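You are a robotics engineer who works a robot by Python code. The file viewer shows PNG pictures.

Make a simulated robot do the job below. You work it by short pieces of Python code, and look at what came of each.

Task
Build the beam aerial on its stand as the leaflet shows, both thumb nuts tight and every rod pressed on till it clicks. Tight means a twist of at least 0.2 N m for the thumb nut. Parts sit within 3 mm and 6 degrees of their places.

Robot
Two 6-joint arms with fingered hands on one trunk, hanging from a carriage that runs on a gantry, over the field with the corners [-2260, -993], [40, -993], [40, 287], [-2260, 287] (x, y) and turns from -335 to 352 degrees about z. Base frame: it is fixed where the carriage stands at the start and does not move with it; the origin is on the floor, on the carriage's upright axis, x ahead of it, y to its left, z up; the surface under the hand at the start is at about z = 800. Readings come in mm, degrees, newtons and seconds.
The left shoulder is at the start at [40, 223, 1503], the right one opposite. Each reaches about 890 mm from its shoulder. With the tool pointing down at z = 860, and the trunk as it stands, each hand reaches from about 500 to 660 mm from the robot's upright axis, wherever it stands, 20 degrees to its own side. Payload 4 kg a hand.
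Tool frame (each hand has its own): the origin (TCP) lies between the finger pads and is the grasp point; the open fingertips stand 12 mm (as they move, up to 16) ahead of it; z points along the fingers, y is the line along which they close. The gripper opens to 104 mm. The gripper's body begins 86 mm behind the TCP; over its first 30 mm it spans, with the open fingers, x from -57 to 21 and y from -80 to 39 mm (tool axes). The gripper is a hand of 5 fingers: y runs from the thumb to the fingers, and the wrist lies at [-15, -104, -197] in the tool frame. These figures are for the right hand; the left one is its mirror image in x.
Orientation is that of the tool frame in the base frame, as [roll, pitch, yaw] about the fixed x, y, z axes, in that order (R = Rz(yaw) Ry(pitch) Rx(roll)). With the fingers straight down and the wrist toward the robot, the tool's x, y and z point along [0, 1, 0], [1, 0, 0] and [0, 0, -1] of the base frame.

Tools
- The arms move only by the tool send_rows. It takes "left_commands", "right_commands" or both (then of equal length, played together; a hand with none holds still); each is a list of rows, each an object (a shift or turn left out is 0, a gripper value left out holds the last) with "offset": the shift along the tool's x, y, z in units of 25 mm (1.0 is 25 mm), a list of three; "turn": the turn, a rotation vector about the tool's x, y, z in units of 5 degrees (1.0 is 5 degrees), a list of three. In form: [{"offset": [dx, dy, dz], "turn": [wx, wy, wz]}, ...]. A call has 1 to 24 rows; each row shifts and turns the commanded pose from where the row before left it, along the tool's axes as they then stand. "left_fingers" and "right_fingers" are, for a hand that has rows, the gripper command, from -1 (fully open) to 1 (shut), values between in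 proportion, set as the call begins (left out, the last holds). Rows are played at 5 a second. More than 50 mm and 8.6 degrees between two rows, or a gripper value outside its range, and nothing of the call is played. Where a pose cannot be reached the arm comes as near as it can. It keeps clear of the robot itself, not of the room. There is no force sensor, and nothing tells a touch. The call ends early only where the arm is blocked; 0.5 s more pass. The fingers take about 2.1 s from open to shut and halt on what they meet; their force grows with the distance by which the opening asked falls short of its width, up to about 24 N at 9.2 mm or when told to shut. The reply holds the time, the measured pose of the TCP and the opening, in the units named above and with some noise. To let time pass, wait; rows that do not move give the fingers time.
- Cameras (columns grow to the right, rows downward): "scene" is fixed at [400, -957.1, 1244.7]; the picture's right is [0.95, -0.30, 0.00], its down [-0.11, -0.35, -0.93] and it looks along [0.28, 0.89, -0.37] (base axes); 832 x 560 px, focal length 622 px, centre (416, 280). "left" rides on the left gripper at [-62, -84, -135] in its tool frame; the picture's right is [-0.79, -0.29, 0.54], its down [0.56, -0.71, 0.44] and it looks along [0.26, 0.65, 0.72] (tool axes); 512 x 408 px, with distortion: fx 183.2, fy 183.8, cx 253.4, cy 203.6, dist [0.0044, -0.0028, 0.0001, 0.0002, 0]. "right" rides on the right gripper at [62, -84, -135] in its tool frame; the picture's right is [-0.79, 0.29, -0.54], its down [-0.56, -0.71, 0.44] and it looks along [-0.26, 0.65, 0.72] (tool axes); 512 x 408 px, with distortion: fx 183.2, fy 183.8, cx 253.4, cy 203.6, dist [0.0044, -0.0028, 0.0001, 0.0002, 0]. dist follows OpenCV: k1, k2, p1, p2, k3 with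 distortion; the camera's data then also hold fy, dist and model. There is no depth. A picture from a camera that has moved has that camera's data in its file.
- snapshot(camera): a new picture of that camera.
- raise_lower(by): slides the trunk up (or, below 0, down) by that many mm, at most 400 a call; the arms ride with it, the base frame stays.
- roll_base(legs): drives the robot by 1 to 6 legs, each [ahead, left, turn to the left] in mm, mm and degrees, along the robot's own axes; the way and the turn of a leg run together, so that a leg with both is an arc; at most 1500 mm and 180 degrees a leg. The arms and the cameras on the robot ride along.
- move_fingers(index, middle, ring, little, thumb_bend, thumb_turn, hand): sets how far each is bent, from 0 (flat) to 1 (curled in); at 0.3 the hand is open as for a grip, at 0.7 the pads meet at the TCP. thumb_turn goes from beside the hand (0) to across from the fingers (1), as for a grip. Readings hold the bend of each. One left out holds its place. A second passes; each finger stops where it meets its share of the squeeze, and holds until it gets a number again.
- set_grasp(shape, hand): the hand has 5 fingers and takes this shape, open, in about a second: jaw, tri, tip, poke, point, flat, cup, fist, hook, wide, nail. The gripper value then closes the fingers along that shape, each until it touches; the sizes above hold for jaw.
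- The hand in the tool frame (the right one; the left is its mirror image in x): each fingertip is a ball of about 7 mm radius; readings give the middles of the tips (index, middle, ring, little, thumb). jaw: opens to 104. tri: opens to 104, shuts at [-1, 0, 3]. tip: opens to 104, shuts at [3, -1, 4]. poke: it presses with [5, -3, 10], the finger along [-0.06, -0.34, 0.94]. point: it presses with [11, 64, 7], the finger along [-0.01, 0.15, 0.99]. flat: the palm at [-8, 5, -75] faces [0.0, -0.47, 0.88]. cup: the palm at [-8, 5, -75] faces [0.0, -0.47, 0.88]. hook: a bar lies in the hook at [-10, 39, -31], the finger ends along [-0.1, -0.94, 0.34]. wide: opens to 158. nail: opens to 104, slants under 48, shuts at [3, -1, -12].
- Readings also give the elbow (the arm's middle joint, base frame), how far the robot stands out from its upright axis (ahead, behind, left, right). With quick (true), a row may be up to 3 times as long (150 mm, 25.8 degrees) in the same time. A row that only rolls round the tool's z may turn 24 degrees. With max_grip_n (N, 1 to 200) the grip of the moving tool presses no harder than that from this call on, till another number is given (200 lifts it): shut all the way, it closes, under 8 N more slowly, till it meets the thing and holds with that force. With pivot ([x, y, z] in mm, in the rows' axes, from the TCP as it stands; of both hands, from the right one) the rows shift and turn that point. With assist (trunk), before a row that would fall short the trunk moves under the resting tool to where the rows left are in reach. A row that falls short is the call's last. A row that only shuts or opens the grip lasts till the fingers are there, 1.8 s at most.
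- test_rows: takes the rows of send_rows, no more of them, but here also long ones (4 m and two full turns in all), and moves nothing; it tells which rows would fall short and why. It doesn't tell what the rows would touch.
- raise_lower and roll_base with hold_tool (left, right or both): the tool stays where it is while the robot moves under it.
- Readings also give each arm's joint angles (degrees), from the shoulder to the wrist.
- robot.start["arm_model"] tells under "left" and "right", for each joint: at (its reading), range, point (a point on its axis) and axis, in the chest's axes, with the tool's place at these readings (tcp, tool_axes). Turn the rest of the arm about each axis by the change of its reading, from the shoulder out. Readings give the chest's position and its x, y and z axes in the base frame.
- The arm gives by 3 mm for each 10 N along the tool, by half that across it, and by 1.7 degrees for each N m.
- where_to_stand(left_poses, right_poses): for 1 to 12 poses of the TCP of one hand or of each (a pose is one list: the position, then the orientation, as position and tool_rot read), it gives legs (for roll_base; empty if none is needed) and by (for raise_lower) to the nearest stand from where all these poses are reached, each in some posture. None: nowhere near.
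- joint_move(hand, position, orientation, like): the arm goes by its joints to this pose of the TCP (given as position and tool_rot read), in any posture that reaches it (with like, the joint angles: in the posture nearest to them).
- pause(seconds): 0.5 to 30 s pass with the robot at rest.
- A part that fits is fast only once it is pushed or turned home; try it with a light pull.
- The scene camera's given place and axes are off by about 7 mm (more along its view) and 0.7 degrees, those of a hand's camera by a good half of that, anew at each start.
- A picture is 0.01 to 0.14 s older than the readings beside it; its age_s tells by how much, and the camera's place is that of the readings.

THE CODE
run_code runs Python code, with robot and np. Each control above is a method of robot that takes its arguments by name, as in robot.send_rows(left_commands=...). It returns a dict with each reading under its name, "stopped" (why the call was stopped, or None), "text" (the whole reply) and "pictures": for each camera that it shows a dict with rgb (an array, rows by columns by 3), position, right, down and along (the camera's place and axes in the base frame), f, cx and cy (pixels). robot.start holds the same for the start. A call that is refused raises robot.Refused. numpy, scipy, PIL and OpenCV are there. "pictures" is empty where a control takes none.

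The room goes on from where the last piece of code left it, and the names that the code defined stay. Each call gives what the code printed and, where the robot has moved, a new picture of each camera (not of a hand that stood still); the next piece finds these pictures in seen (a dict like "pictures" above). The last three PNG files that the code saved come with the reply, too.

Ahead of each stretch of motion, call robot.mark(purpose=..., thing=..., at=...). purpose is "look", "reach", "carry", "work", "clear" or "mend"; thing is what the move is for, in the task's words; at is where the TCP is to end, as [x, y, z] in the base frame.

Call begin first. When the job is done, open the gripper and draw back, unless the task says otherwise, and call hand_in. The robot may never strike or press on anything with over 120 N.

Request:
begin()

```text
The code runs in /workdir/runs/start0.
clock: 0.0
left_position: [596.6, 173.4, 981.5]
left_tool_rot: [180.0, 0.1, 90.0]
left_finger_gap: 103.8
left_shape: jaw
left_bend: [0.3, 0.3, 0.3, 0.3, 0.3, 0.98]
left_fingertips: [[-11.2, 58.2, 2.2], [10.5, 59.4, 4.3], [30.6, 58.9, -0.2], [54.9, 55.1, -17.4], [0.0, -58.8, 2.3]]
left_joint angles: [19.4, -11.7, 0.0, 72.1, -13.7, -54.9, 4.4]
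left_elbow: [182.3, 151.8, 1196.1]
right_position: [566.8, -283.0, 1055.9]
right_tool_rot: [-179.9, -0.1, 90.0]
right_finger_gap: 103.8
right_shape: jaw
right_bend: [0.3, 0.3, 0.3, 0.3, 0.3, 0.98]
right_fingertips: [[11.1, 58.4, 2.2], [-10.2, 59.0, 4.0], [-30.8, 58.7, 0.2], [-54.8, 54.9, -18.1], [0.4, -59.8, 1.4]]
right_joint angles: [15.5, 2.1, 0.0, 93.8, 2.0, -72.3, 0.1]
right_elbow: [164.0, -236.0, 1177.6]
trunk travel left (down, up): [-676.0, 124.0]
robot x, y, heading: [-2.5, 0.9, 0.0]
stands out: [674.0, 94.0, 289.0, 346.0]
chest position: [0.1, -0.1, 1503.0]
chest axes: [[1.0, 0.0, 0.0], [0.0, 1.0, 0.0], [0.0, 0.0, 1.0]]
at 0 s; pictures: scene, right, left
```

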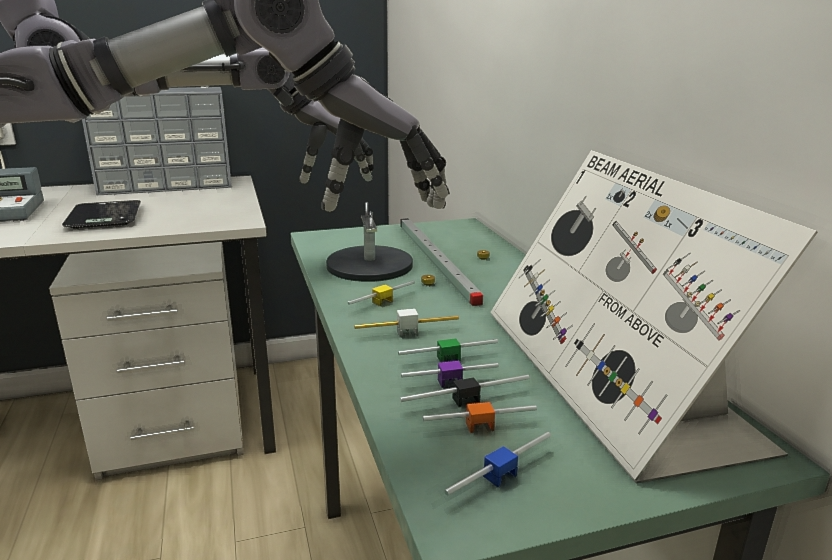

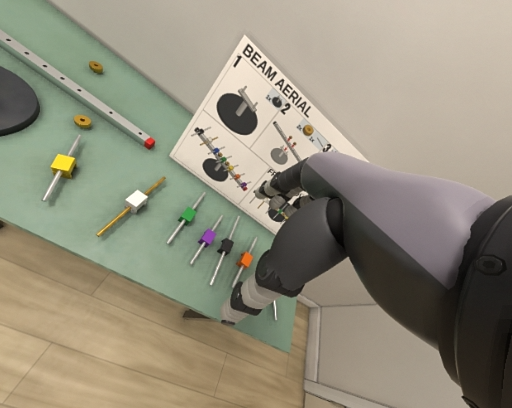

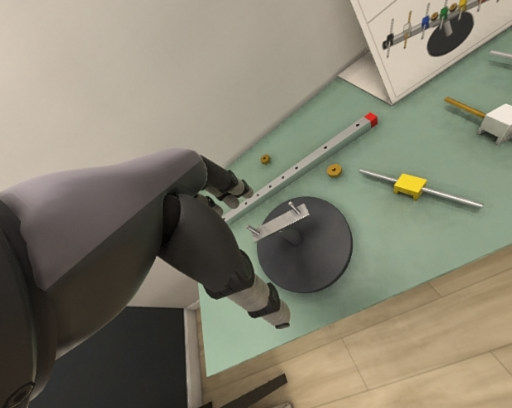

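```python
from PIL import Image
import cv2, os
print(os.getcwd())
S=robot.start
print(S.keys())
P=S['pictures']
for k,v in P.items():
    print(k,{a:(b if a!='rgb' else b.shape) for a,b in v.items()})
print(S['arm_model'])
def crop(rgb,box,s,name,interp=cv2.INTER_CUBIC):
    x0,y0,x1,y1=box
    im=cv2.resize(np.ascontiguousarray(rgb[y0:y1,x0:x1]),None,fx=s,fy=s,interpolation=interp)
    Image.fromarray(im).save(name)
    return im
crop(P['scene']['rgb'],(480,140,830,490),4,'a.png')
crop(P['scene']['rgb'],(310,190,570,510),4,'b.png')
```

```text
/workdir/runs/start0
dict_keys(['stopped', 'text', 'clock', 'left_position', 'left_tool_rot', 'left_finger_gap', 'left_shape', 'left_bend', 'left_fingertips', 'left_joint angles', 'left_elbow', 'right_position', 'right_tool_rot', 'right_finger_gap', 'right_shape', 'right_bend', 'right_fingertips', 'right_joint angles', 'right_elbow', 'trunk travel left (down, up)', 'robot x, y, heading', 'stands out', 'chest position', 'chest axes', 'pictures', 'arm_model'])
scene {'position': array([ 400. , -957.1, 1244.7]), 'right': array([ 0.9529, -0.3033,  0.    ]), 'down': array([-0.1108, -0.3481, -0.9309]), 'along': array([ 0.2823,  0.887 , -0.3653]), 'f': 621.6, 'cx': 416.0, 'cy': 280.0, 'age_s': 0.028, 'rgb': (560, 832, 3)}
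right {'position': array([ 484.5, -221.5, 1190.7]), 'right': array([ 0.2884, -0.7891,  0.5424]), 'down': array([-0.7062, -0.5578, -0.436 ]), 'along': array([ 0.6465, -0.2572, -0.7182]), 'f': 183.2, 'cx': 253.4, 'cy': 203.6, 'fy': 183.8, 'dist': array([ 0.0044, -0.0028,  0.0001,  0.0002,  0.    ]), 'model': 'radial', 'age_s': 0.036, 'rgb': (408, 512, 3)}
left {'position': array([ 512.7,  114.2, 1118.1]), 'right': array([-0.2893, -0.7892, -0.5417]), 'down': array([-0.7062,  0.558 , -0.4358]), 'along': array([ 0.6462,  0.2565, -0.7188]), 'f': 183.2, 'cx': 253.4, 'cy': 203.6, 'fy': 183.8, 'dist': array([ 0.0044, -0.0028,  0.0001,  0.0002,  0.    ]), 'model': 'radial', 'age_s': 0.026, 'rgb': (408, 512, 3)}
{'left': {'at': [19.43, -11.73, 0.0, 72.06, -13.7, -54.92, 4.39], 'range': [[-66.0, 170.0], [-23.0, 147.0], [0.0, 0.0], [2.0, 144.0], [-164.0, 164.0], [-115.0, 115.0], [-172.0, 172.0]], 'point': [[40.0, 152.4, 0.0], [40.0, 223.0, 0.0], [73.6, 202.0, -95.3], [180.6, 153.0, -307.7], [279.8, 141.0, -334.2], [493.1, 190.2, -324.6], [526.2, 190.2, -368.5]], 'axis': [[0.0, -1.0, 0.0], [0.9431, 0.0, 0.3326], [0.0, 0.0, 0.0], [-0.0676, -0.9791, 0.1917], [-0.9975, 0.0626, -0.0321], [-0.0611, -0.9971, -0.046], [-0.6019, 0.0, 0.7986]], 'slides': [False, False, False, False, False, False, False], 'tcp': [597.6, 175.2, -521.8], 'tool_axes': [[-0.0001, 1.0, -0.0001], [1.0, 0.0001, 0.0001], [0.0001, -0.0001, -1.0]]}, 'right': {'at': [15.53, 2.09, 0.0, 93.76, 2.03, -72.29, 0.15], 'range': [[-66.0, 170.0], [-23.0, 147.0], [0.0, 0.0], [2.0, 144.0], [-164.0, 164.0], [-115.0, 115.0], [-172.0, 172.0]], 'point': [[40.0, -152.3, 0.0], [40.0, -223.0, 0.0], [67.6, -226.7, -99.4], [161.3, -235.5, -323.2], [264.5, -236.4, -319.1], [462.9, -298.5, -249.6], [496.0, -298.5, -293.6]], 'axis': [[0.0, -1.0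, 0.0], [-0.9635, 0.0, -0.2678], [0.0, 0.0, 0.0], [-0.0098, -0.9993, 0.0351], [0.9439, 0.0024, 0.3303], [0.002, -1.0, 0.0016], [0.6017, -0.0001, -0.7987]], 'slides': [False, False, False, False, False, False, False], 'tcp': [567.3, -283.5, -446.9], 'tool_axes': [[0.0001, 1.0, -0.0001], [1.0, -0.0001, -0.0001], [-0.0001, -0.0001, -1.0]]}}
at 0 s; pictures: a.png, b.png
```

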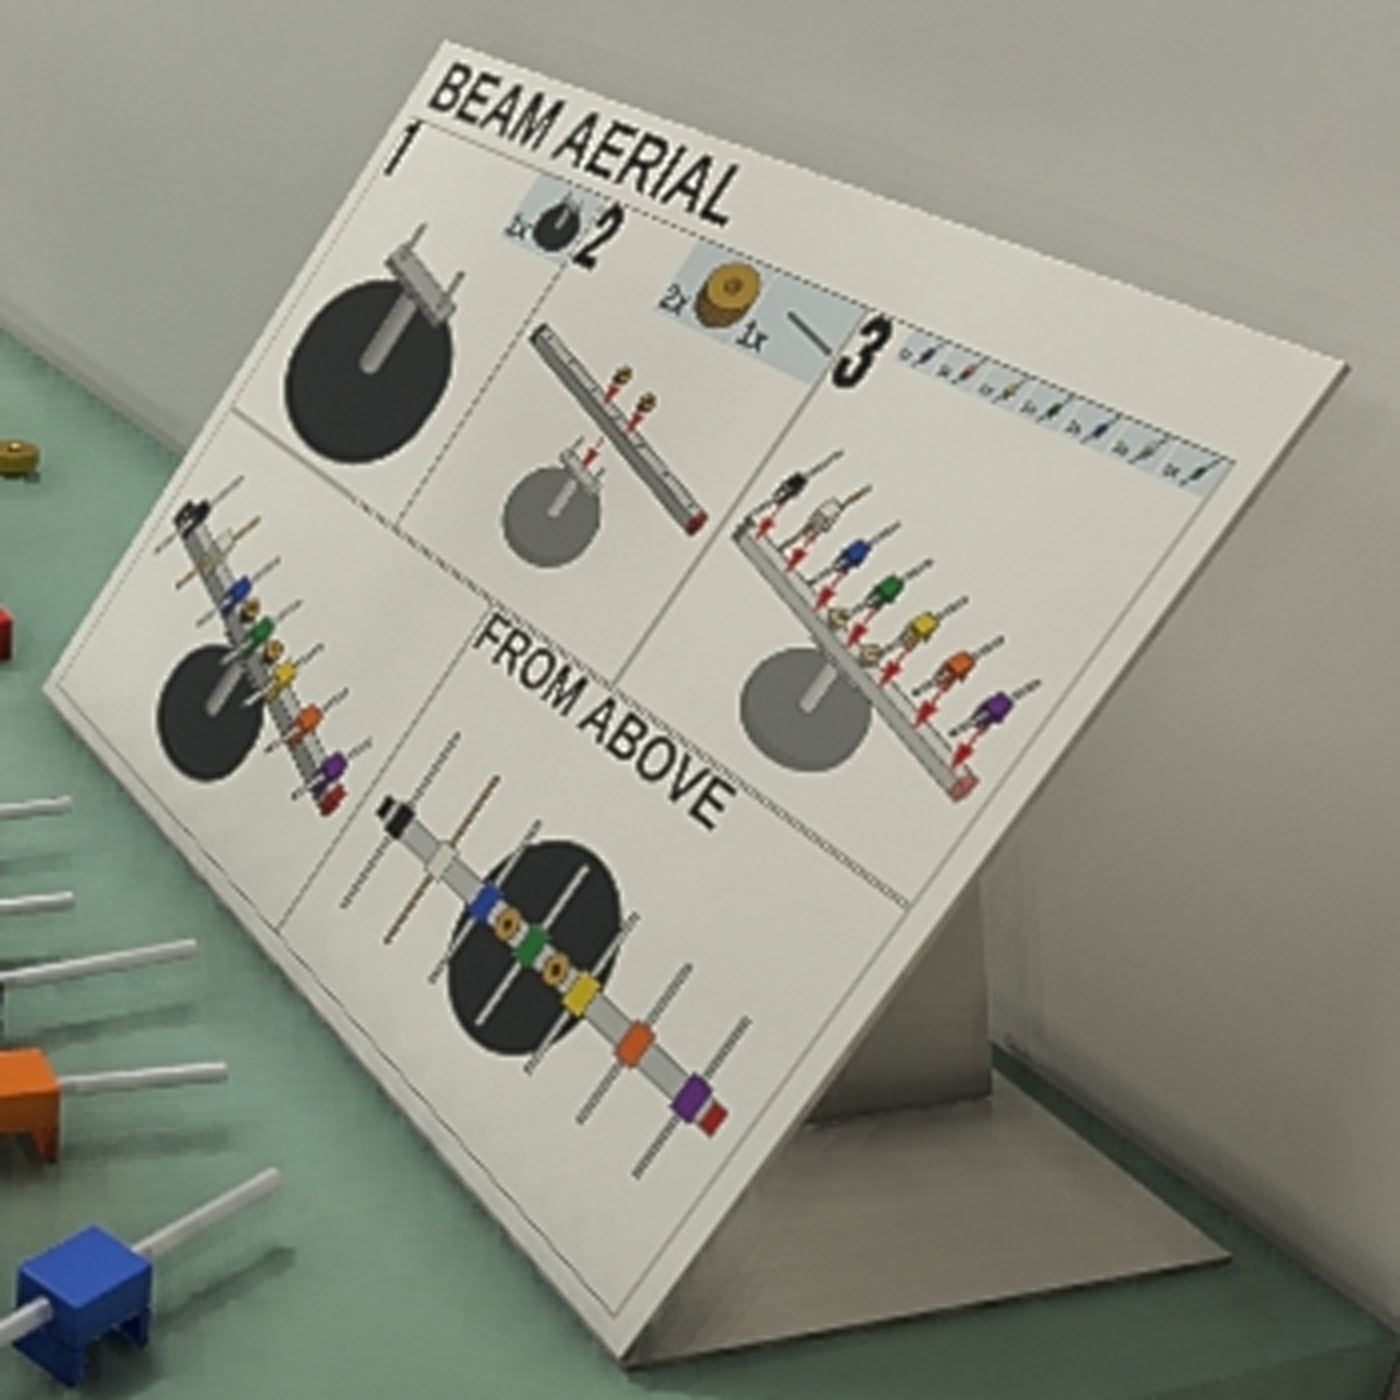

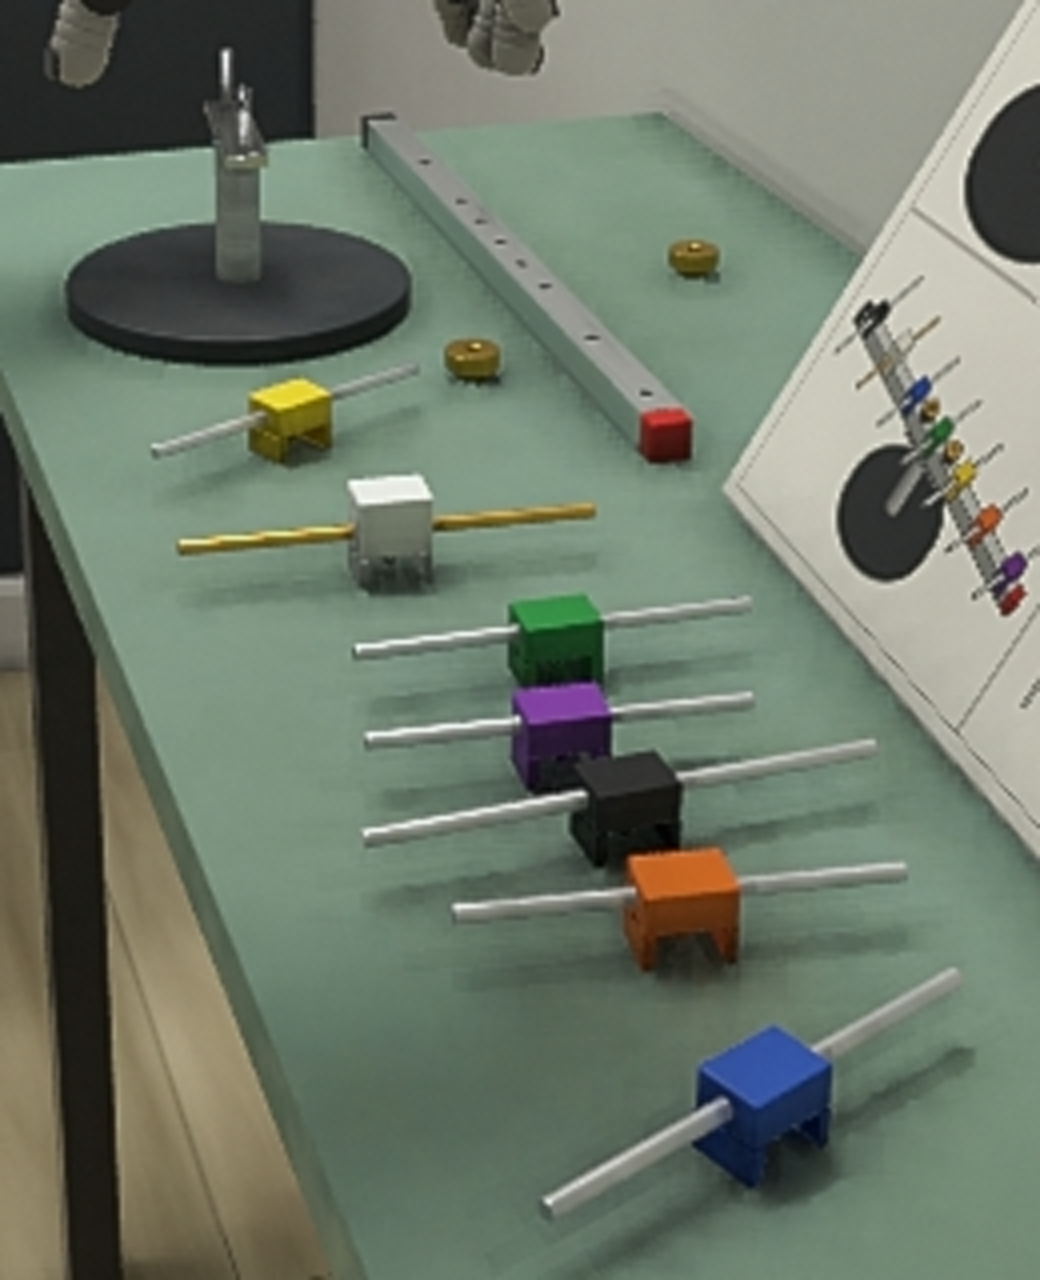

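```python
def snap(cam,n=1):
    ims=[];
    for i in range(n):
        r=robot.snapshot(camera=cam); p=r['pictures'][cam]; ims.append(p['rgb'].astype(np.float32))
    q=dict(p); q['rgb']=np.clip(np.mean(ims,0)+0.5,0,255).astype(np.uint8); q['f32']=np.mean(ims,0)
    q['read']={k:v for k,v in r.items() if k not in('pictures','text')}
    return q
sc0=snap('scene',8); L0=snap('left',8); R0=snap('right',8)
print(sc0['read'])
for q in (sc0,L0,R0): print(q['position'],q['right'],q['down'],q['along'])
src=np.float32([[480+446/4,140+40/4],[480+1346/4,140+362/4],[480+622/4,140+1358/4],[480+44/4,140+688/4]])-0.5
dst=np.float32([[0,0],[1500,0],[1500,1100],[0,1100]])
H=cv2.getPerspectiveTransform(src,dst)
im=cv2.warpPerspective(sc0['rgb'],H,(1500,1100),flags=cv2.INTER_LANCZOS4)
Image.fromarray(im).save('a.png')
crop(L0['rgb'],(200,80,512,320),4.5,'b.png',cv2.INTER_LANCZOS4)
crop(R0['rgb'],(0,20,320,340),4.5,'c.png',cv2.INTER_LANCZOS4)
```

```text
{'stopped': None, 'taken': ''}
[ 400.  -957.1 1244.7] [ 0.9529 -0.3033  0.    ] [-0.1108 -0.3481 -0.9309] [ 0.2823  0.887  -0.3653]
[ 512.7  114.2 1118.1] [-0.2893 -0.7892 -0.5417] [-0.7062  0.558  -0.4358] [ 0.6462  0.2565 -0.7188]
[ 484.5 -221.5 1190.7] [ 0.2884 -0.7891  0.5424] [-0.7062 -0.5578 -0.436 ] [ 0.6465 -0.2572 -0.7182]
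at 0 s; pictures: a.png, b.png, c.png
```

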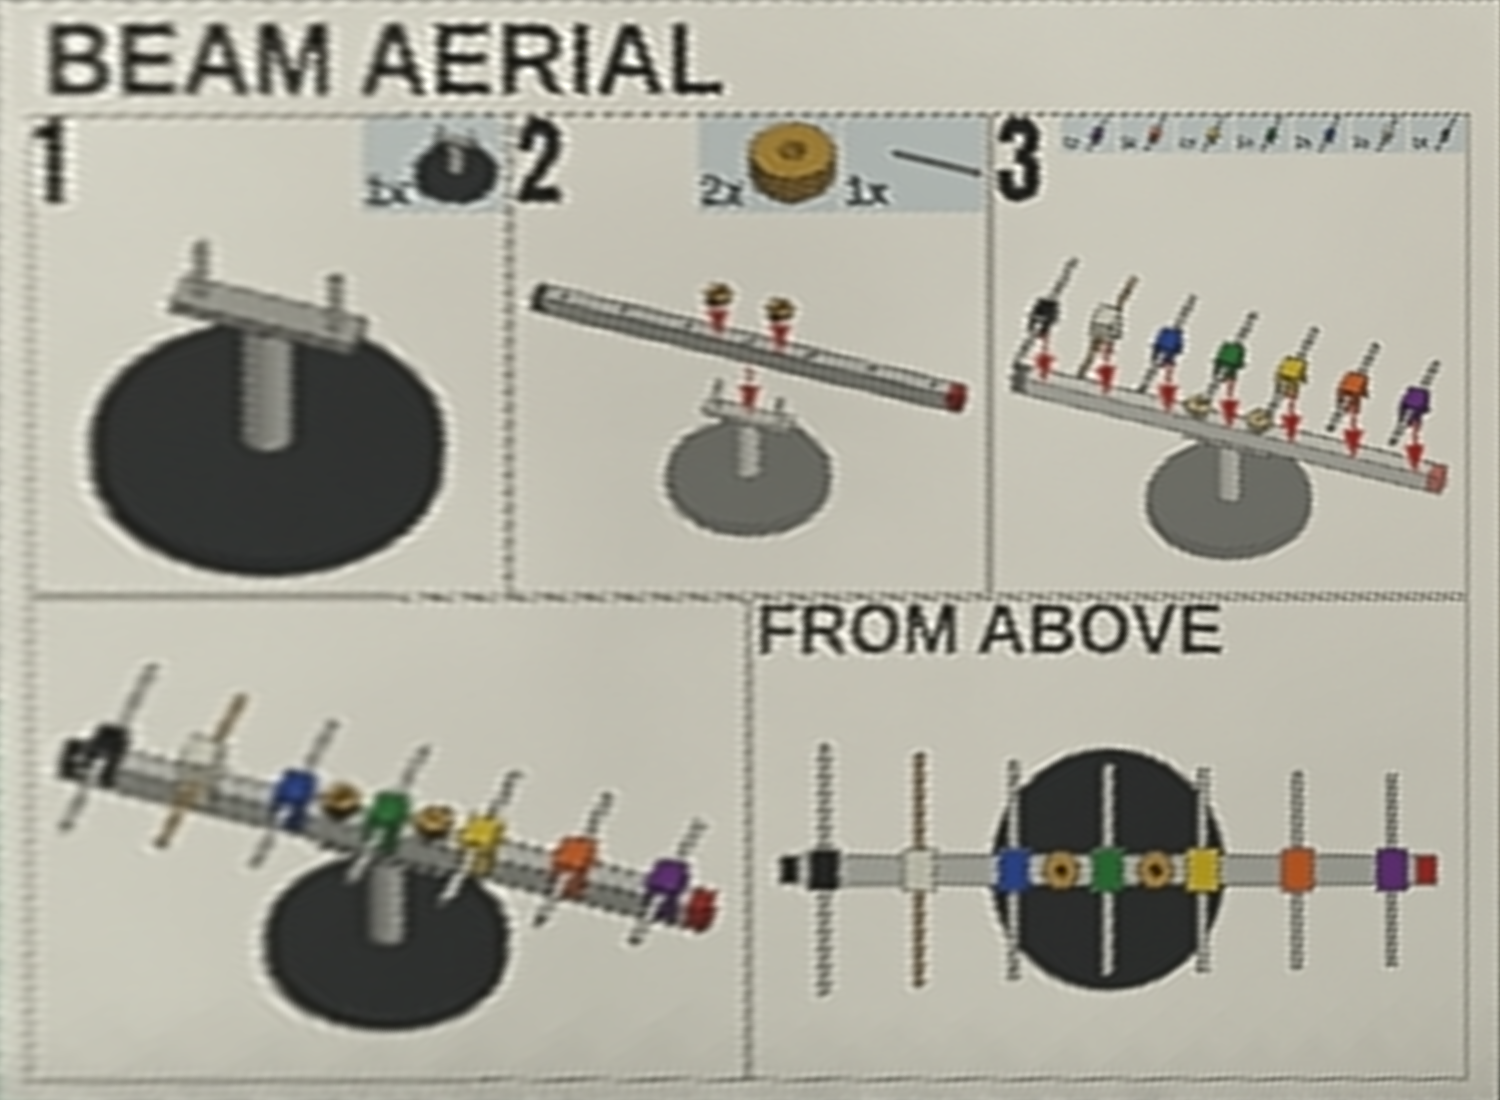

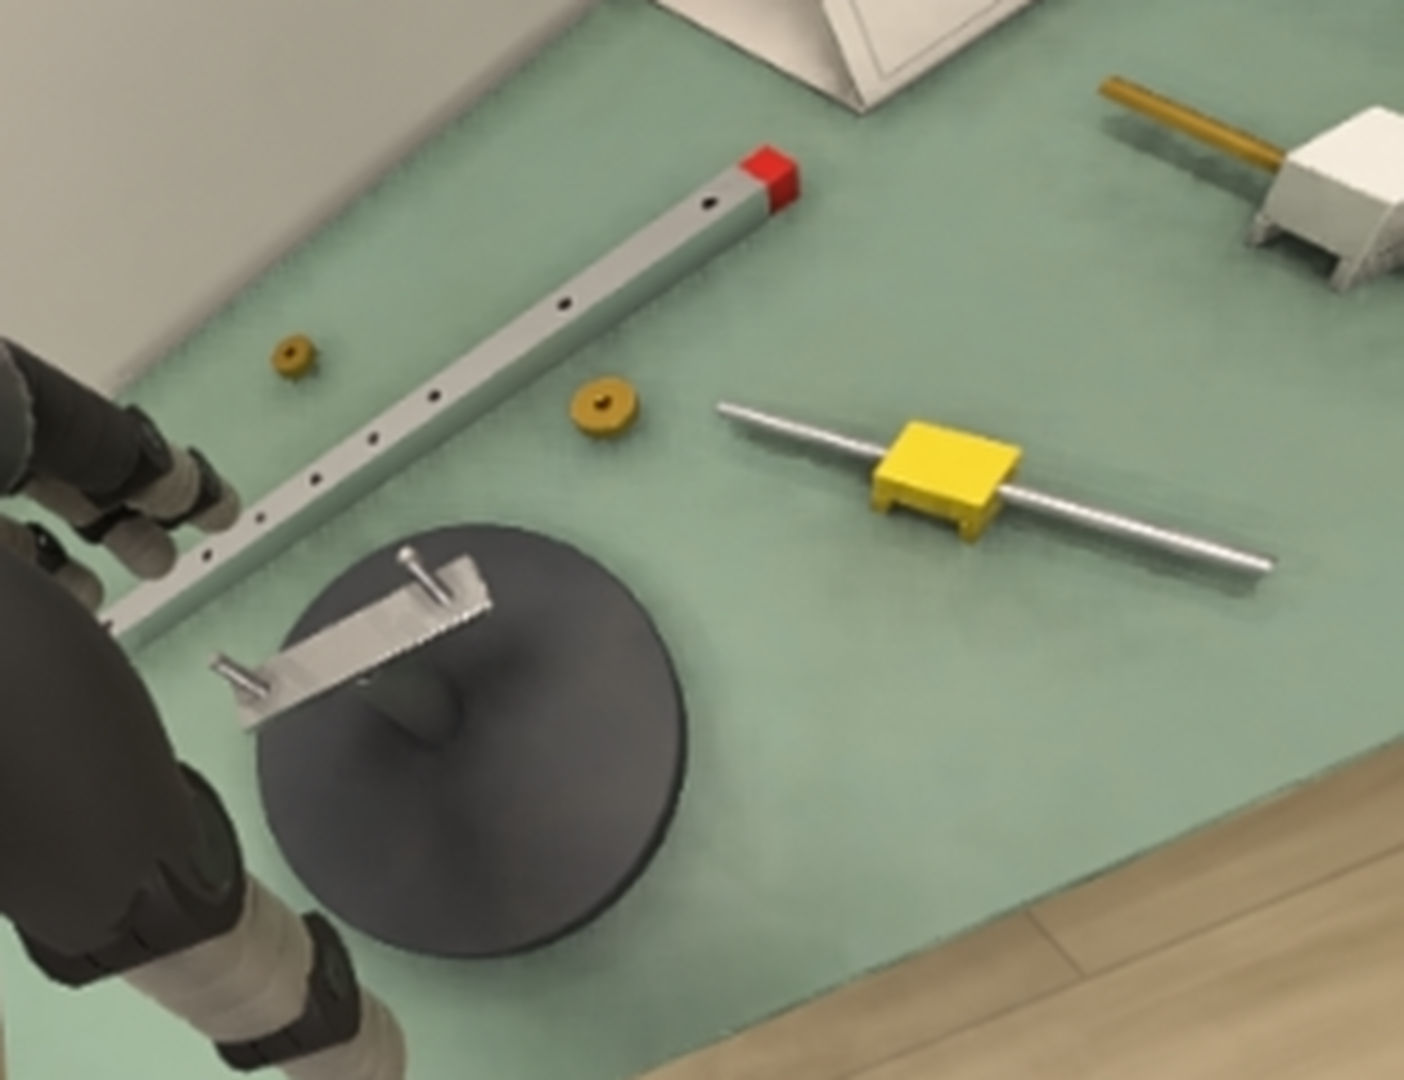

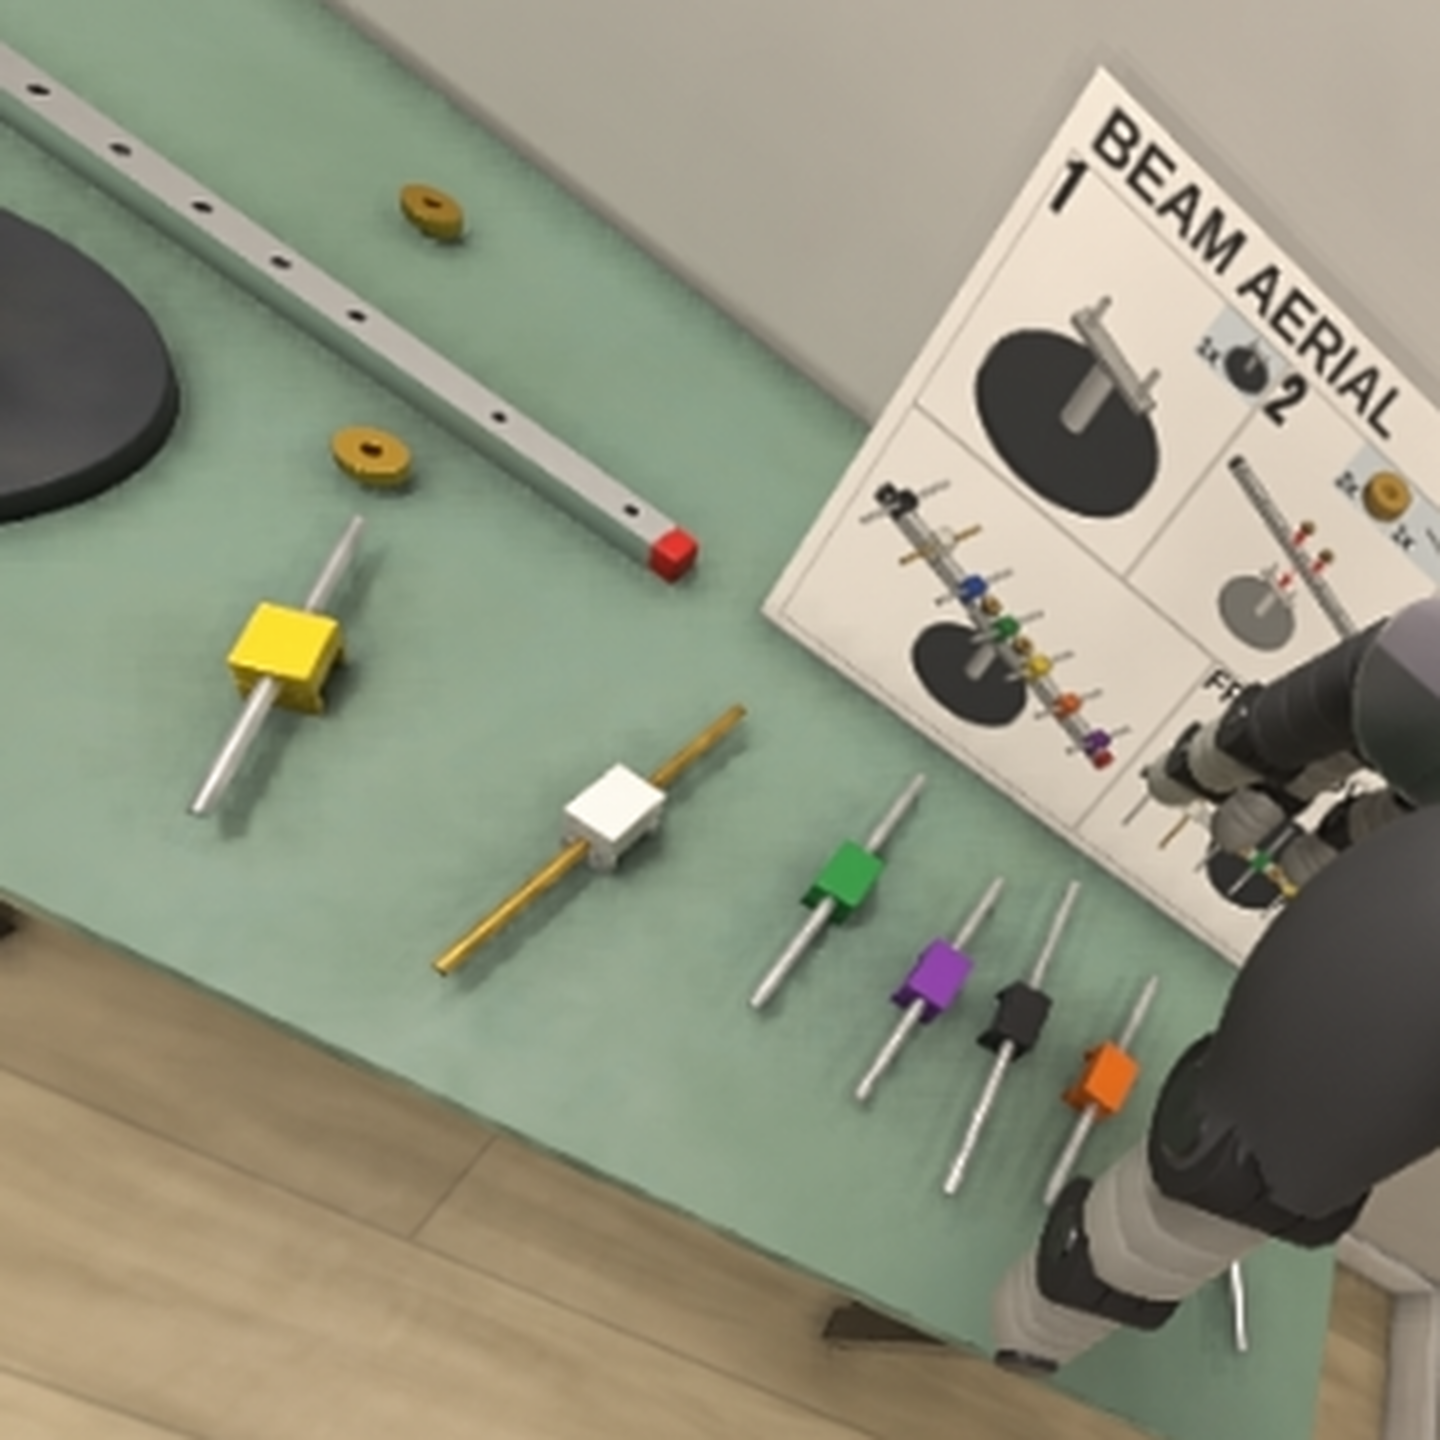

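```python
from PIL import ImageDraw
from scipy.spatial.transform import Rotation as Rot
from scipy.optimize import least_squares
def zoom(q,box,s,name,pts=None,grid=10,gamma=1.0,lines=None):
    x0,y0,x1,y1=box
    a=q['f32'] if 'f32' in q else q['rgb'].astype(np.float32)
    a=a[y0:y1,x0:x1]
    a=cv2.resize(np.ascontiguousarray(a),None,fx=s,fy=s,interpolation=cv2.INTER_CUBIC)
    a=(np.clip(a,0,255)/255)**gamma*255
    im=Image.fromarray(a.astype(np.uint8)); d=ImageDraw.Draw(im)
    if grid:
        for x in range((x0//grid+1)*grid,x1,grid):
            d.line([((x-x0)*s,0),((x-x0)*s,8)],fill=(255,0,0)); d.text(((x-x0)*s+2,8),str(x),fill=(255,0,0))
        for y in range((y0//grid+1)*grid,y1,grid):
            d.line([(0,(y-y0)*s),(8,(y-y0)*s)],fill=(255,0,0)); d.text((10,(y-y0)*s-5),str(y),fill=(255,0,0))
    if pts is not None:
        for p in pts:
            u,v=(p[0]-x0)*s,(p[1]-y0)*s
            d.line([(u-5,v),(u+5,v)],fill=(0,255,255)); d.line([(u,v-5),(u,v+5)],fill=(0,255,255))
    if lines is not None:
        for l in lines:
            d.line([((p[0]-x0)*s,(p[1]-y0)*s) for p in l],fill=(255,0,255))
    if name: im.save(name)
    return im
zoom(sc0,(320,190,500,315),8,'a.png',gamma=0.8)
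zoom(L0,(215,105,385,255),8,'b.png',gamma=0.8)
zoom(sc0,(390,330,560,500),8,'c.png',gamma=0.7)
```

```text
at 0 s; pictures: a.png, b.png, c.png
```

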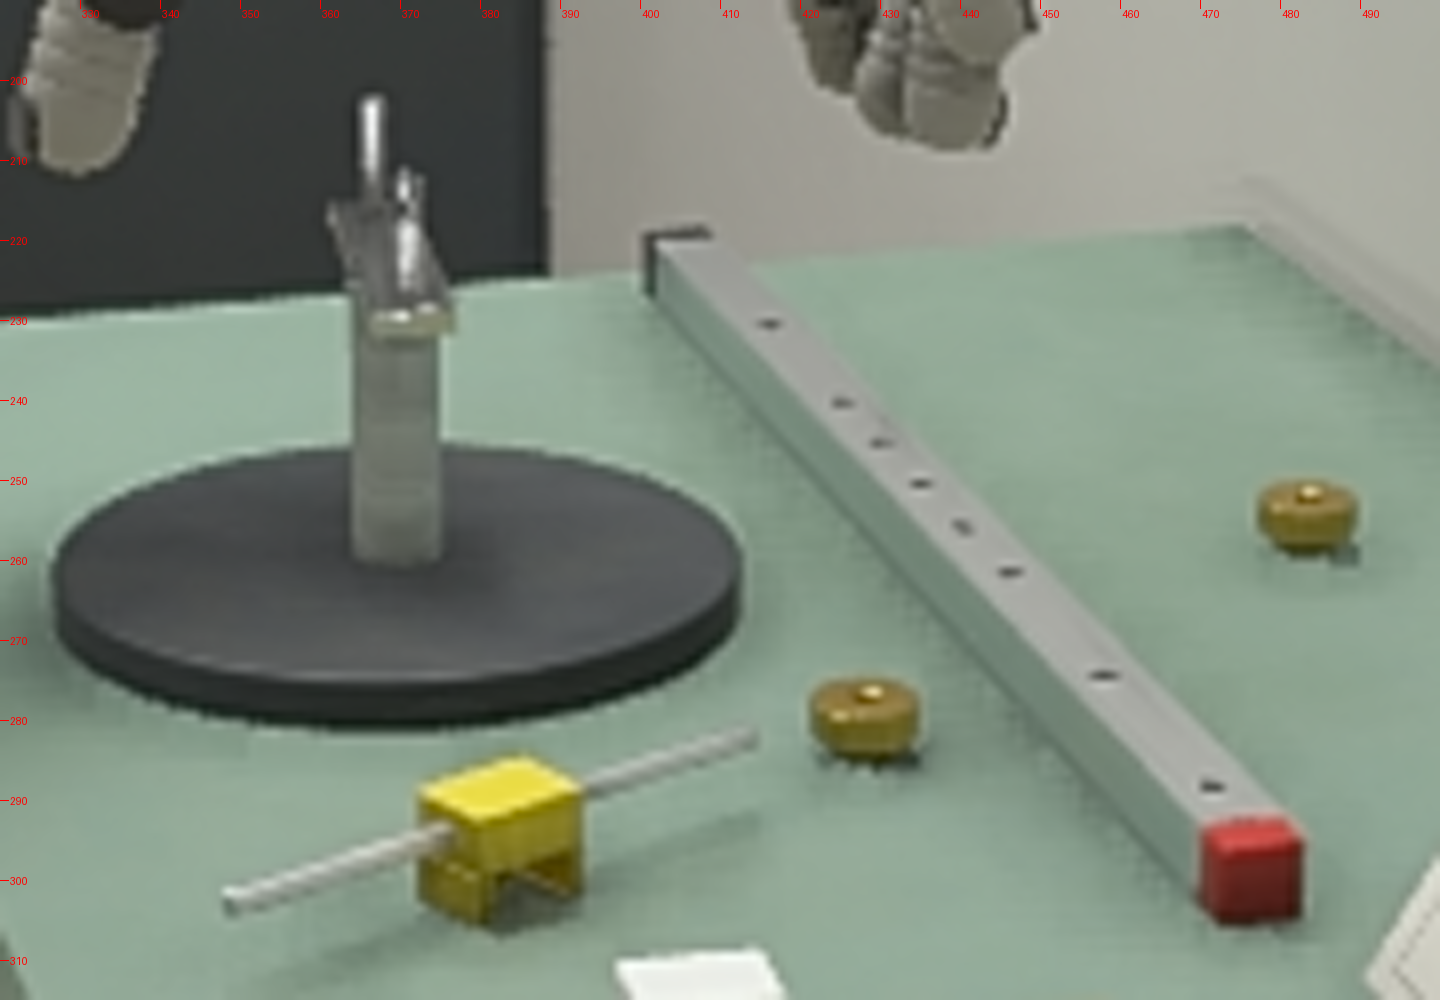

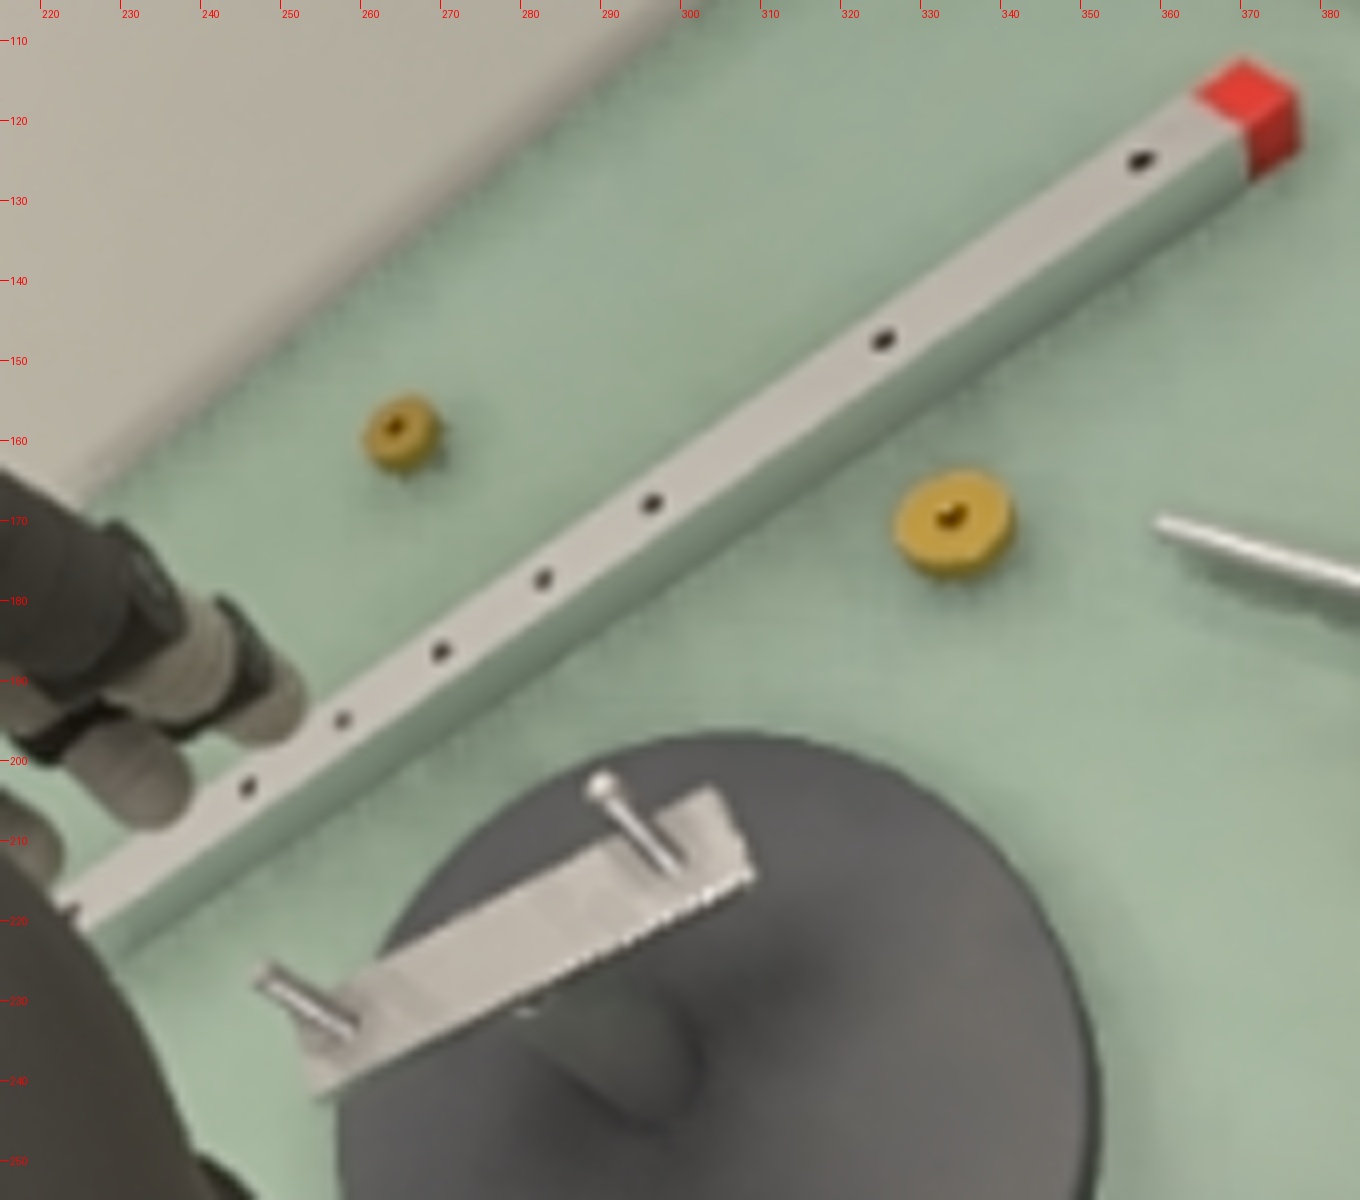

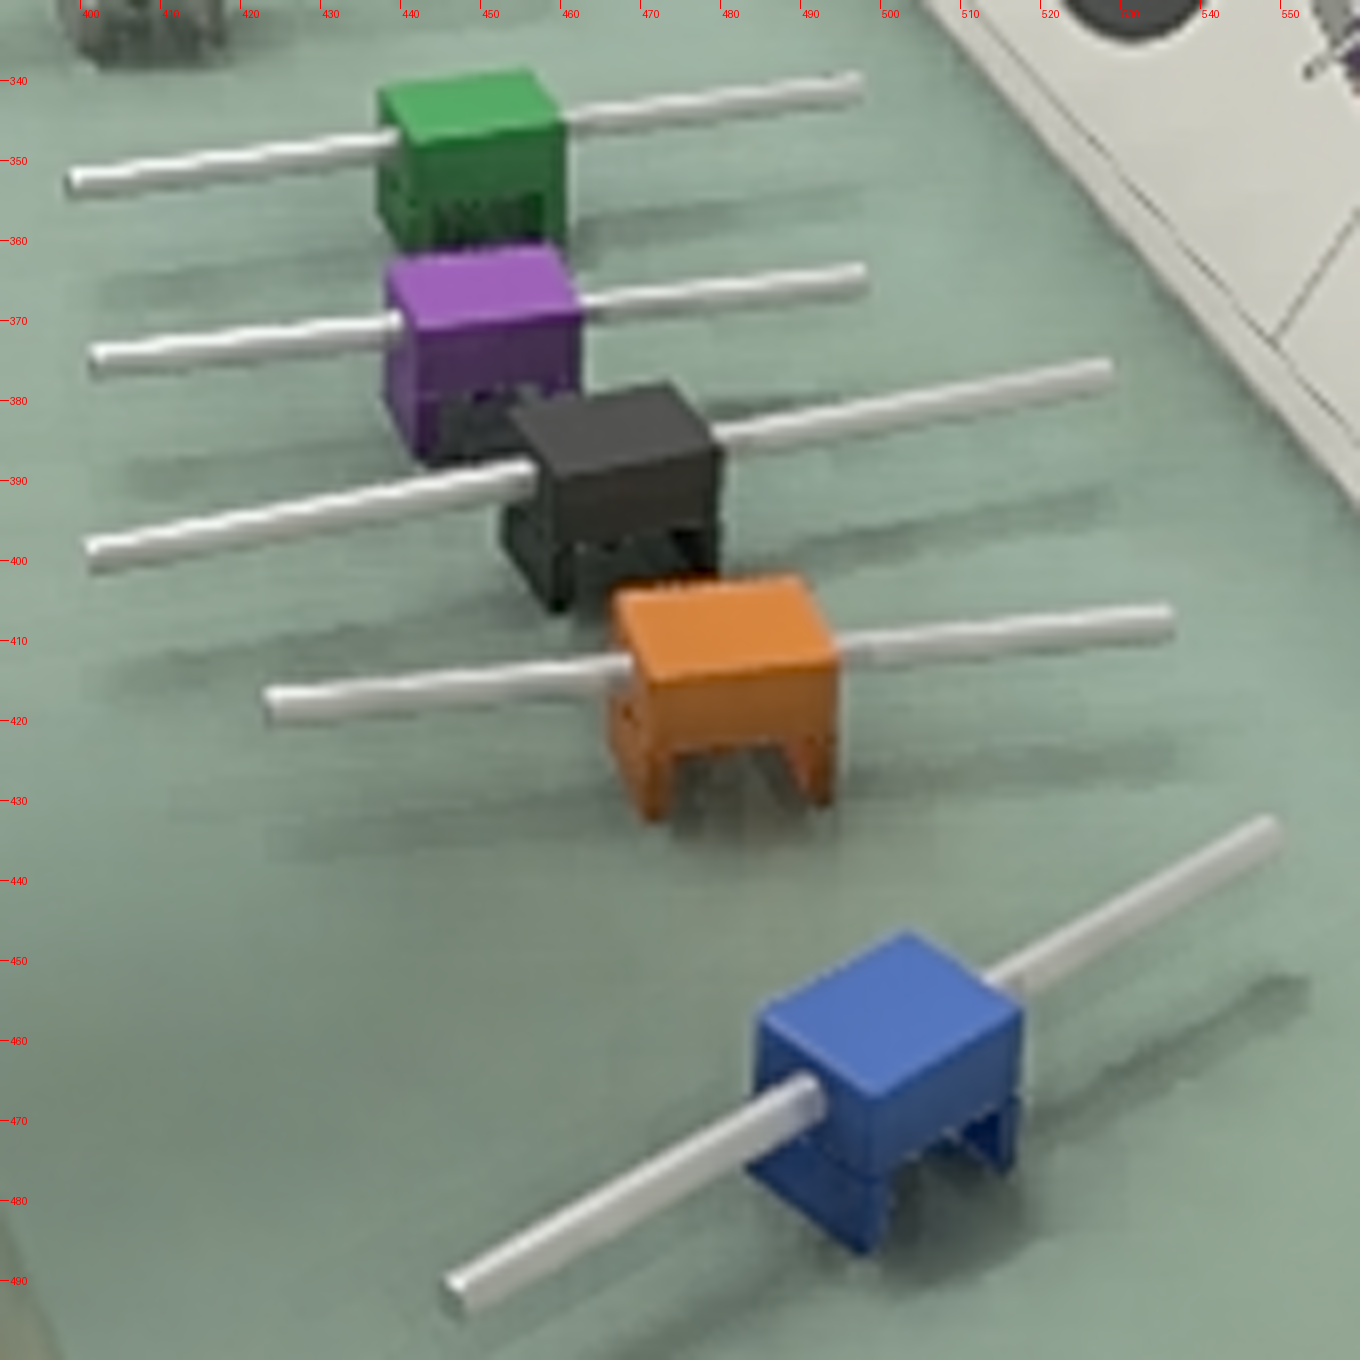

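```python
def camR(q):
    R=np.array([q['right'],q['down'],q['along']]).T
    u,_,vt=np.linalg.svd(R); return u@vt
def cam(q,corr=None):
    R=camR(q); p=np.array(q['position'],float)
    if corr is not None:
        p=p+R@corr[:3]; R=R@Rot.from_rotvec(np.radians(corr[3:6])).as_matrix()
    return dict(R=R,p=p,fx=q['f'],fy=q.get('fy',q['f']),cx=q['cx'],cy=q['cy'],dist=np.array(q.get('dist',np.zeros(5))))
def proj(c,X):
    X=np.asarray(X,float); Y=(X-c['p'])@c['R']
    x=Y[...,0]/Y[...,2]; y=Y[...,1]/Y[...,2]; k1,k2,p1,p2,k3=c['dist']; r2=x*x+y*y
    f=1+k1*r2+k2*r2**2+k3*r2**3
    xd=x*f+2*p1*x*y+p2*(r2+2*x*x); yd=y*f+p1*(r2+2*y*y)+2*p2*x*y
    return np.stack([c['fx']*xd+c['cx'],c['fy']*yd+c['cy']],-1)
def ray(c,uv):
    xd=(uv[0]-c['cx'])/c['fx']; yd=(uv[1]-c['cy'])/c['fy']; x,y=xd,yd; k1,k2,p1,p2,k3=c['dist']
    for _ in range(20):
        r2=x*x+y*y; f=1+k1*r2+k2*r2**2+k3*r2**3
        x=(xd-2*p1*x*y-p2*(r2+2*x*x))/f; y=(yd-p1*(r2+2*y*y)-2*p2*x*y)/f
    d=c['R']@np.array([x,y,1.]); return d/np.linalg.norm(d)
def onz(c,uv,z):
    d=ray(c,uv); return c['p']+d*(z-c['p'][2])/d[2]
def tri(obs):
    A=np.zeros((3,3)); b=np.zeros(3)
    for c,uv in obs:
        d=ray(c,uv); M=np.eye(3)-np.outer(d,d); A+=M; b+=M@c['p']
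    return np.linalg.solve(A,b)
def px(x0,y0,s): return lambda X,Y:np.array([x0+X/s,y0+Y/s])
sa=px(320,190,8); sb=px(310,190,4); sc=px(390,330,8); la=px(215,105,8); lb=px(200,80,4.5); ra=px(0,20,4.5); sl=px(480,140,4)
O={'r1':dict(s=sa(1212,786),l=la(1141,160),r=ra(631,510)),
'r2':dict(s=sa(1104,675),l=la(883,340),r=ra(499,417)),
'r3':dict(s=sa(1011,572),l=la(652,503),r=ra(357,316)),
's1':dict(s=sa(963,527),l=la(543,579),r=ra(281,262)),
'r4':dict(s=sa(921,484),l=la(441,652),r=ra(202,207)),
's2':dict(s=sa(881,443),l=la(343,720),r=ra(121,149)),
'r5':dict(s=sa(842,403),l=la(248,787),r=ra(38,90)),
'nutA':dict(s=sa(867,693),l=la(951,516),r=ra(371,450)),
'nutB':dict(s=sa(1308,493),l=la(396,427),r=ra(431,203)),
'yel0':dict(s=sa(230,903),l=lb(1270,565),r=ra(198,808)),
'yel1':dict(s=sa(756,738),l=lb(720,407),r=ra(359,518)),
'whi0':dict(s=sb(181,547),r=ra(440,968)),
'whi1':dict(s=sb(594,511),r=ra(741,711),l=lb(1107,85)),
'gre0':dict(s=sc(73,184),r=ra(757,1002)),'gre1':dict(s=sc(860,84),r=ra(921,777)),
'pur0':dict(s=sc(96,361),r=ra(861,1097)),'pur1':dict(s=sc(864,276),r=ra(1000,880)),
'bla0':dict(s=sc(91,556),r=ra(950,1189)),'bla1':dict(s=sc(1110,370),r=ra(1075,884)),
'ora0':dict(s=sc(272,706),r=ra(1049,1200)),'ora1':dict(s=sc(1172,619),r=ra(1154,979)),
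'blu0':dict(s=sc(457,1297),r=ra(1242,1347)),
'lfBL':dict(s=sl(44,688),r=ra(762,610),l=lb(863,108)),
'lfTL':dict(s=sl(446,40),r=ra(1101,66)),
'stud1':dict(s=sa(409,172),l=la(601,785)),
'stud2':dict(s=sa(372,98),l=la(265,975)),
'sb1':dict(s=sa(408,290),l=la(678,868)),
'sb2':dict(s=sa(372,215),l=la(352,1030)),
}
Q={'s':sc0,'l':L0,'r':R0}
names=list(O)
X0=np.array([tri([(cam(Q[k]),uv) for k,uv in O[n].items()]) for n in names])
def res(v):
    C={k:cam(Q[k],v[6*i:6*i+6]) for i,k in enumerate('slr')}
    X=v[18:].reshape(-1,3); r=[]
    for n,x in zip(names,X):
        for k,uv in O[n].items(): r+=list((proj(C[k],x)-uv)/0.3)
    r+=list(v[0:6]/np.array([3,3,6,.4,.4,.4]))+list(v[6:12]/np.array([2,2,3,.3,.3,.3]))+list(v[12:18]/np.array([2,2,3,.3,.3,.3]))
    # level constraints
    I={n:X[i] for i,n in enumerate(names)}
    for grp in (['r1','r2','r3','s1','r4','s2','r5'],['nutA','nutB'],['yel0','yel1','gre0','gre1','pur0','pur1','bla0','bla1','ora0','ora1','blu0'],['stud1','stud2'],['sb1','sb2']):
        z=np.array([I[n][2] for n in grp]); r+=list((z-z.mean())/0.2)
    return np.array(r)
s=least_squares(res,np.r_[np.zeros(18),X0.ravel()],loss='soft_l1')
np.set_printoptions(precision=2,suppress=True,linewidth=160)
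print(s.x[:18].reshape(3,6),np.sqrt(np.mean(s.fun**2)))
W={n:x for n,x in zip(names,s.x[18:].reshape(-1,3))}
C0={k:cam(Q[k],s.x[6*i:6*i+6]) for i,k in enumerate('slr')}
for n,x0 in zip(names,X0): print(n,W[n],x0,[ (k,np.round(proj(C0[k],W[n])-uv,1)) for k,uv in O[n].items()])
```

```text
[[ 0.68  2.26  2.28 -0.65 -0.4  -0.66]
 [-0.07 -0.69  0.72  0.13  0.2  -0.01]
 [-0.18  0.13 -7.31 -0.2   0.17 -0.11]] 0.5659687391905335
r1 [786.54 -37.53 825.33] [788.54 -37.2  830.68] [('s', array([ 0. , -0.1])), ('l', array([-0., -0.])), ('r', array([0. , 0.1]))]
r2 [787.38  30.42 825.32] [789.61  30.32 830.99] [('s', array([ 0.1, -0.2])), ('l', array([0.1, 0.1])), ('r', array([-0., -0.]))]
r3 [788.61  97.99 825.36] [790.78  97.32 831.77] [('s', array([-0.1,  0.2])), ('l', array([-0., -0.])), ('r', array([ 0. , -0.1]))]
s1 [788.73 131.95 825.36] [790.93 131.06 832.08] [('s', array([0.2, 0. ])), ('l', array([0.1, 0.1])), ('r', array([-0.1, -0. ]))]
r4 [788.87 165.55 825.34] [791.23 164.48 832.14] [('s', array([ 0.1, -0. ])), ('l', array([0.1, 0.1])), ('r', array([ 0. , -0.1]))]
s2 [789.35 199.29 825.35] [791.7  197.69 832.53] [('s', array([ 0.1, -0.1])), ('l', array([0. , 0.2])), ('r', array([0.1, 0.1]))]
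r5 [789.77 233.04 825.35] [792.1  231.25 832.78] [('s', array([ 0.1, -0.1])), ('l', array([0.1, 0.2])), ('r', array([-0.,  0.]))]
nutA [735.32  46.36 819.66] [737.03  45.81 826.52] [('s', array([-0.1,  0.2])), ('l', array([ 0.1, -0.2])), ('r', array([-0. , -0.4]))]
nutB [885.87 145.5  819.7 ] [889.17 145.48 824.94] [('s', array([-0.1,  0.3])), ('l', array([-0.2, -0.1])), ('r', array([0., 0.]))]
yel0 [571.52 -38.69 824.54] [574.03 -38.06 833.62] [('s', array([ 0.4, -0. ])), ('l', array([-0. ,  0.1])), ('r', array([-0. ,  0.4]))]
yel1 [699.81  19.54 824.43] [702.03  19.21 830.95] [('s', array([-0.5, -0.5])), ('l', array([-0.1, -0.1])), ('r', array([0.2, 0. ]))]
whi0 [ 562.62 -127.52  824.54] [ 565.06 -133.39  841.71] [('s', array([-0.2,  0. ])), ('r', array([ 0.1, -0.2]))]
whi1 [ 723.97 -139.8   823.84] [ 725.37 -138.48  829.55] [('s', array([-0.,  0.])), ('r', array([ 0.1, -0.2])), ('l', array([0.1, 0.1]))]
gre0 [ 604.9  -224.41  824.52] [ 606.95 -224.68  837.34] [('s', array([0.3, 0. ])), ('r', array([-0.3,  0.3]))]
gre1 [ 750.68 -227.99  824.49] [ 751.57 -227.9   833.4 ] [('s', array([-0.1,  0. ])), ('r', array([ 0.1, -0.1]))]
pur0 [ 592.01 -282.57  824.53] [ 594.53 -280.45  835.51] [('s', array([-0. ,  0.1])), ('r', array([-0.1, -0.1]))]
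pur1 [ 723.06 -291.96  824.51] [ 724.5  -290.14  832.54] [('s', array([-0. ,  0.1])), ('r', array([-0. , -0.1]))]
bla0 [ 575.96 -336.47  824.44] [ 579.14 -332.16  833.29] [('s', array([ 0. , -0.1])), ('r', array([0.1, 0.1]))]
bla1 [ 748.83 -331.18  824.51] [ 750.42 -328.65  831.  ] [('s', array([-0.1,  0.1])), ('r', array([ 0. , -0.2]))]
ora0 [ 590.52 -381.81  824.51] [ 593.86 -376.69  832.24] [('s', array([ 0.2, -0. ])), ('r', array([-0.3,  0.4]))]
ora1 [ 725.34 -398.27  824.47] [ 727.54 -393.78  828.93] [('s', array([-0.1,  0. ])), ('r', array([ 0.4, -0.3]))]
blu0 [ 574.33 -505.34  824.46] [ 578.01 -497.81  828.1 ] [('s', array([-0. , -0.1])), ('r', array([0.1, 0. ]))]
lfBL [ 793.09 -108.88  810.89] [ 794.81 -107.98  816.04] [('s', array([0., 0.])), ('r', array([-0.2,  0.1])), ('l', array([-0. , -0.1]))]
lfTL [ 943.2  -115.01 1069.78] [ 951.51 -115.18 1073.08] [('s', array([ 0. , -0.2])), ('r', array([-0.1,  0.1]))]
stud1 [651.25 135.67 925.2 ] [653.17 135.78 936.58] [('s', array([ 0., -0.])), ('l', array([0., 0.]))]
stud2 [657.36 201.86 925.2 ] [659.12 199.74 937.61] [('s', array([-0.1,  0.1])), ('l', array([-0., -0.]))]
sb1 [649.12 134.91 896.06] [651.08 134.94 908.78] [('s', array([-0.6,  0.5])), ('l', array([-0.2, -0.3]))]
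sb2 [656.98 201.87 896.03] [658.37 199.58 909.18] [('s', array([ 0.1, -0.2])), ('l', array([0.1, 0.1]))]
at 0 s; pictures: none, as the robot has not moved
```

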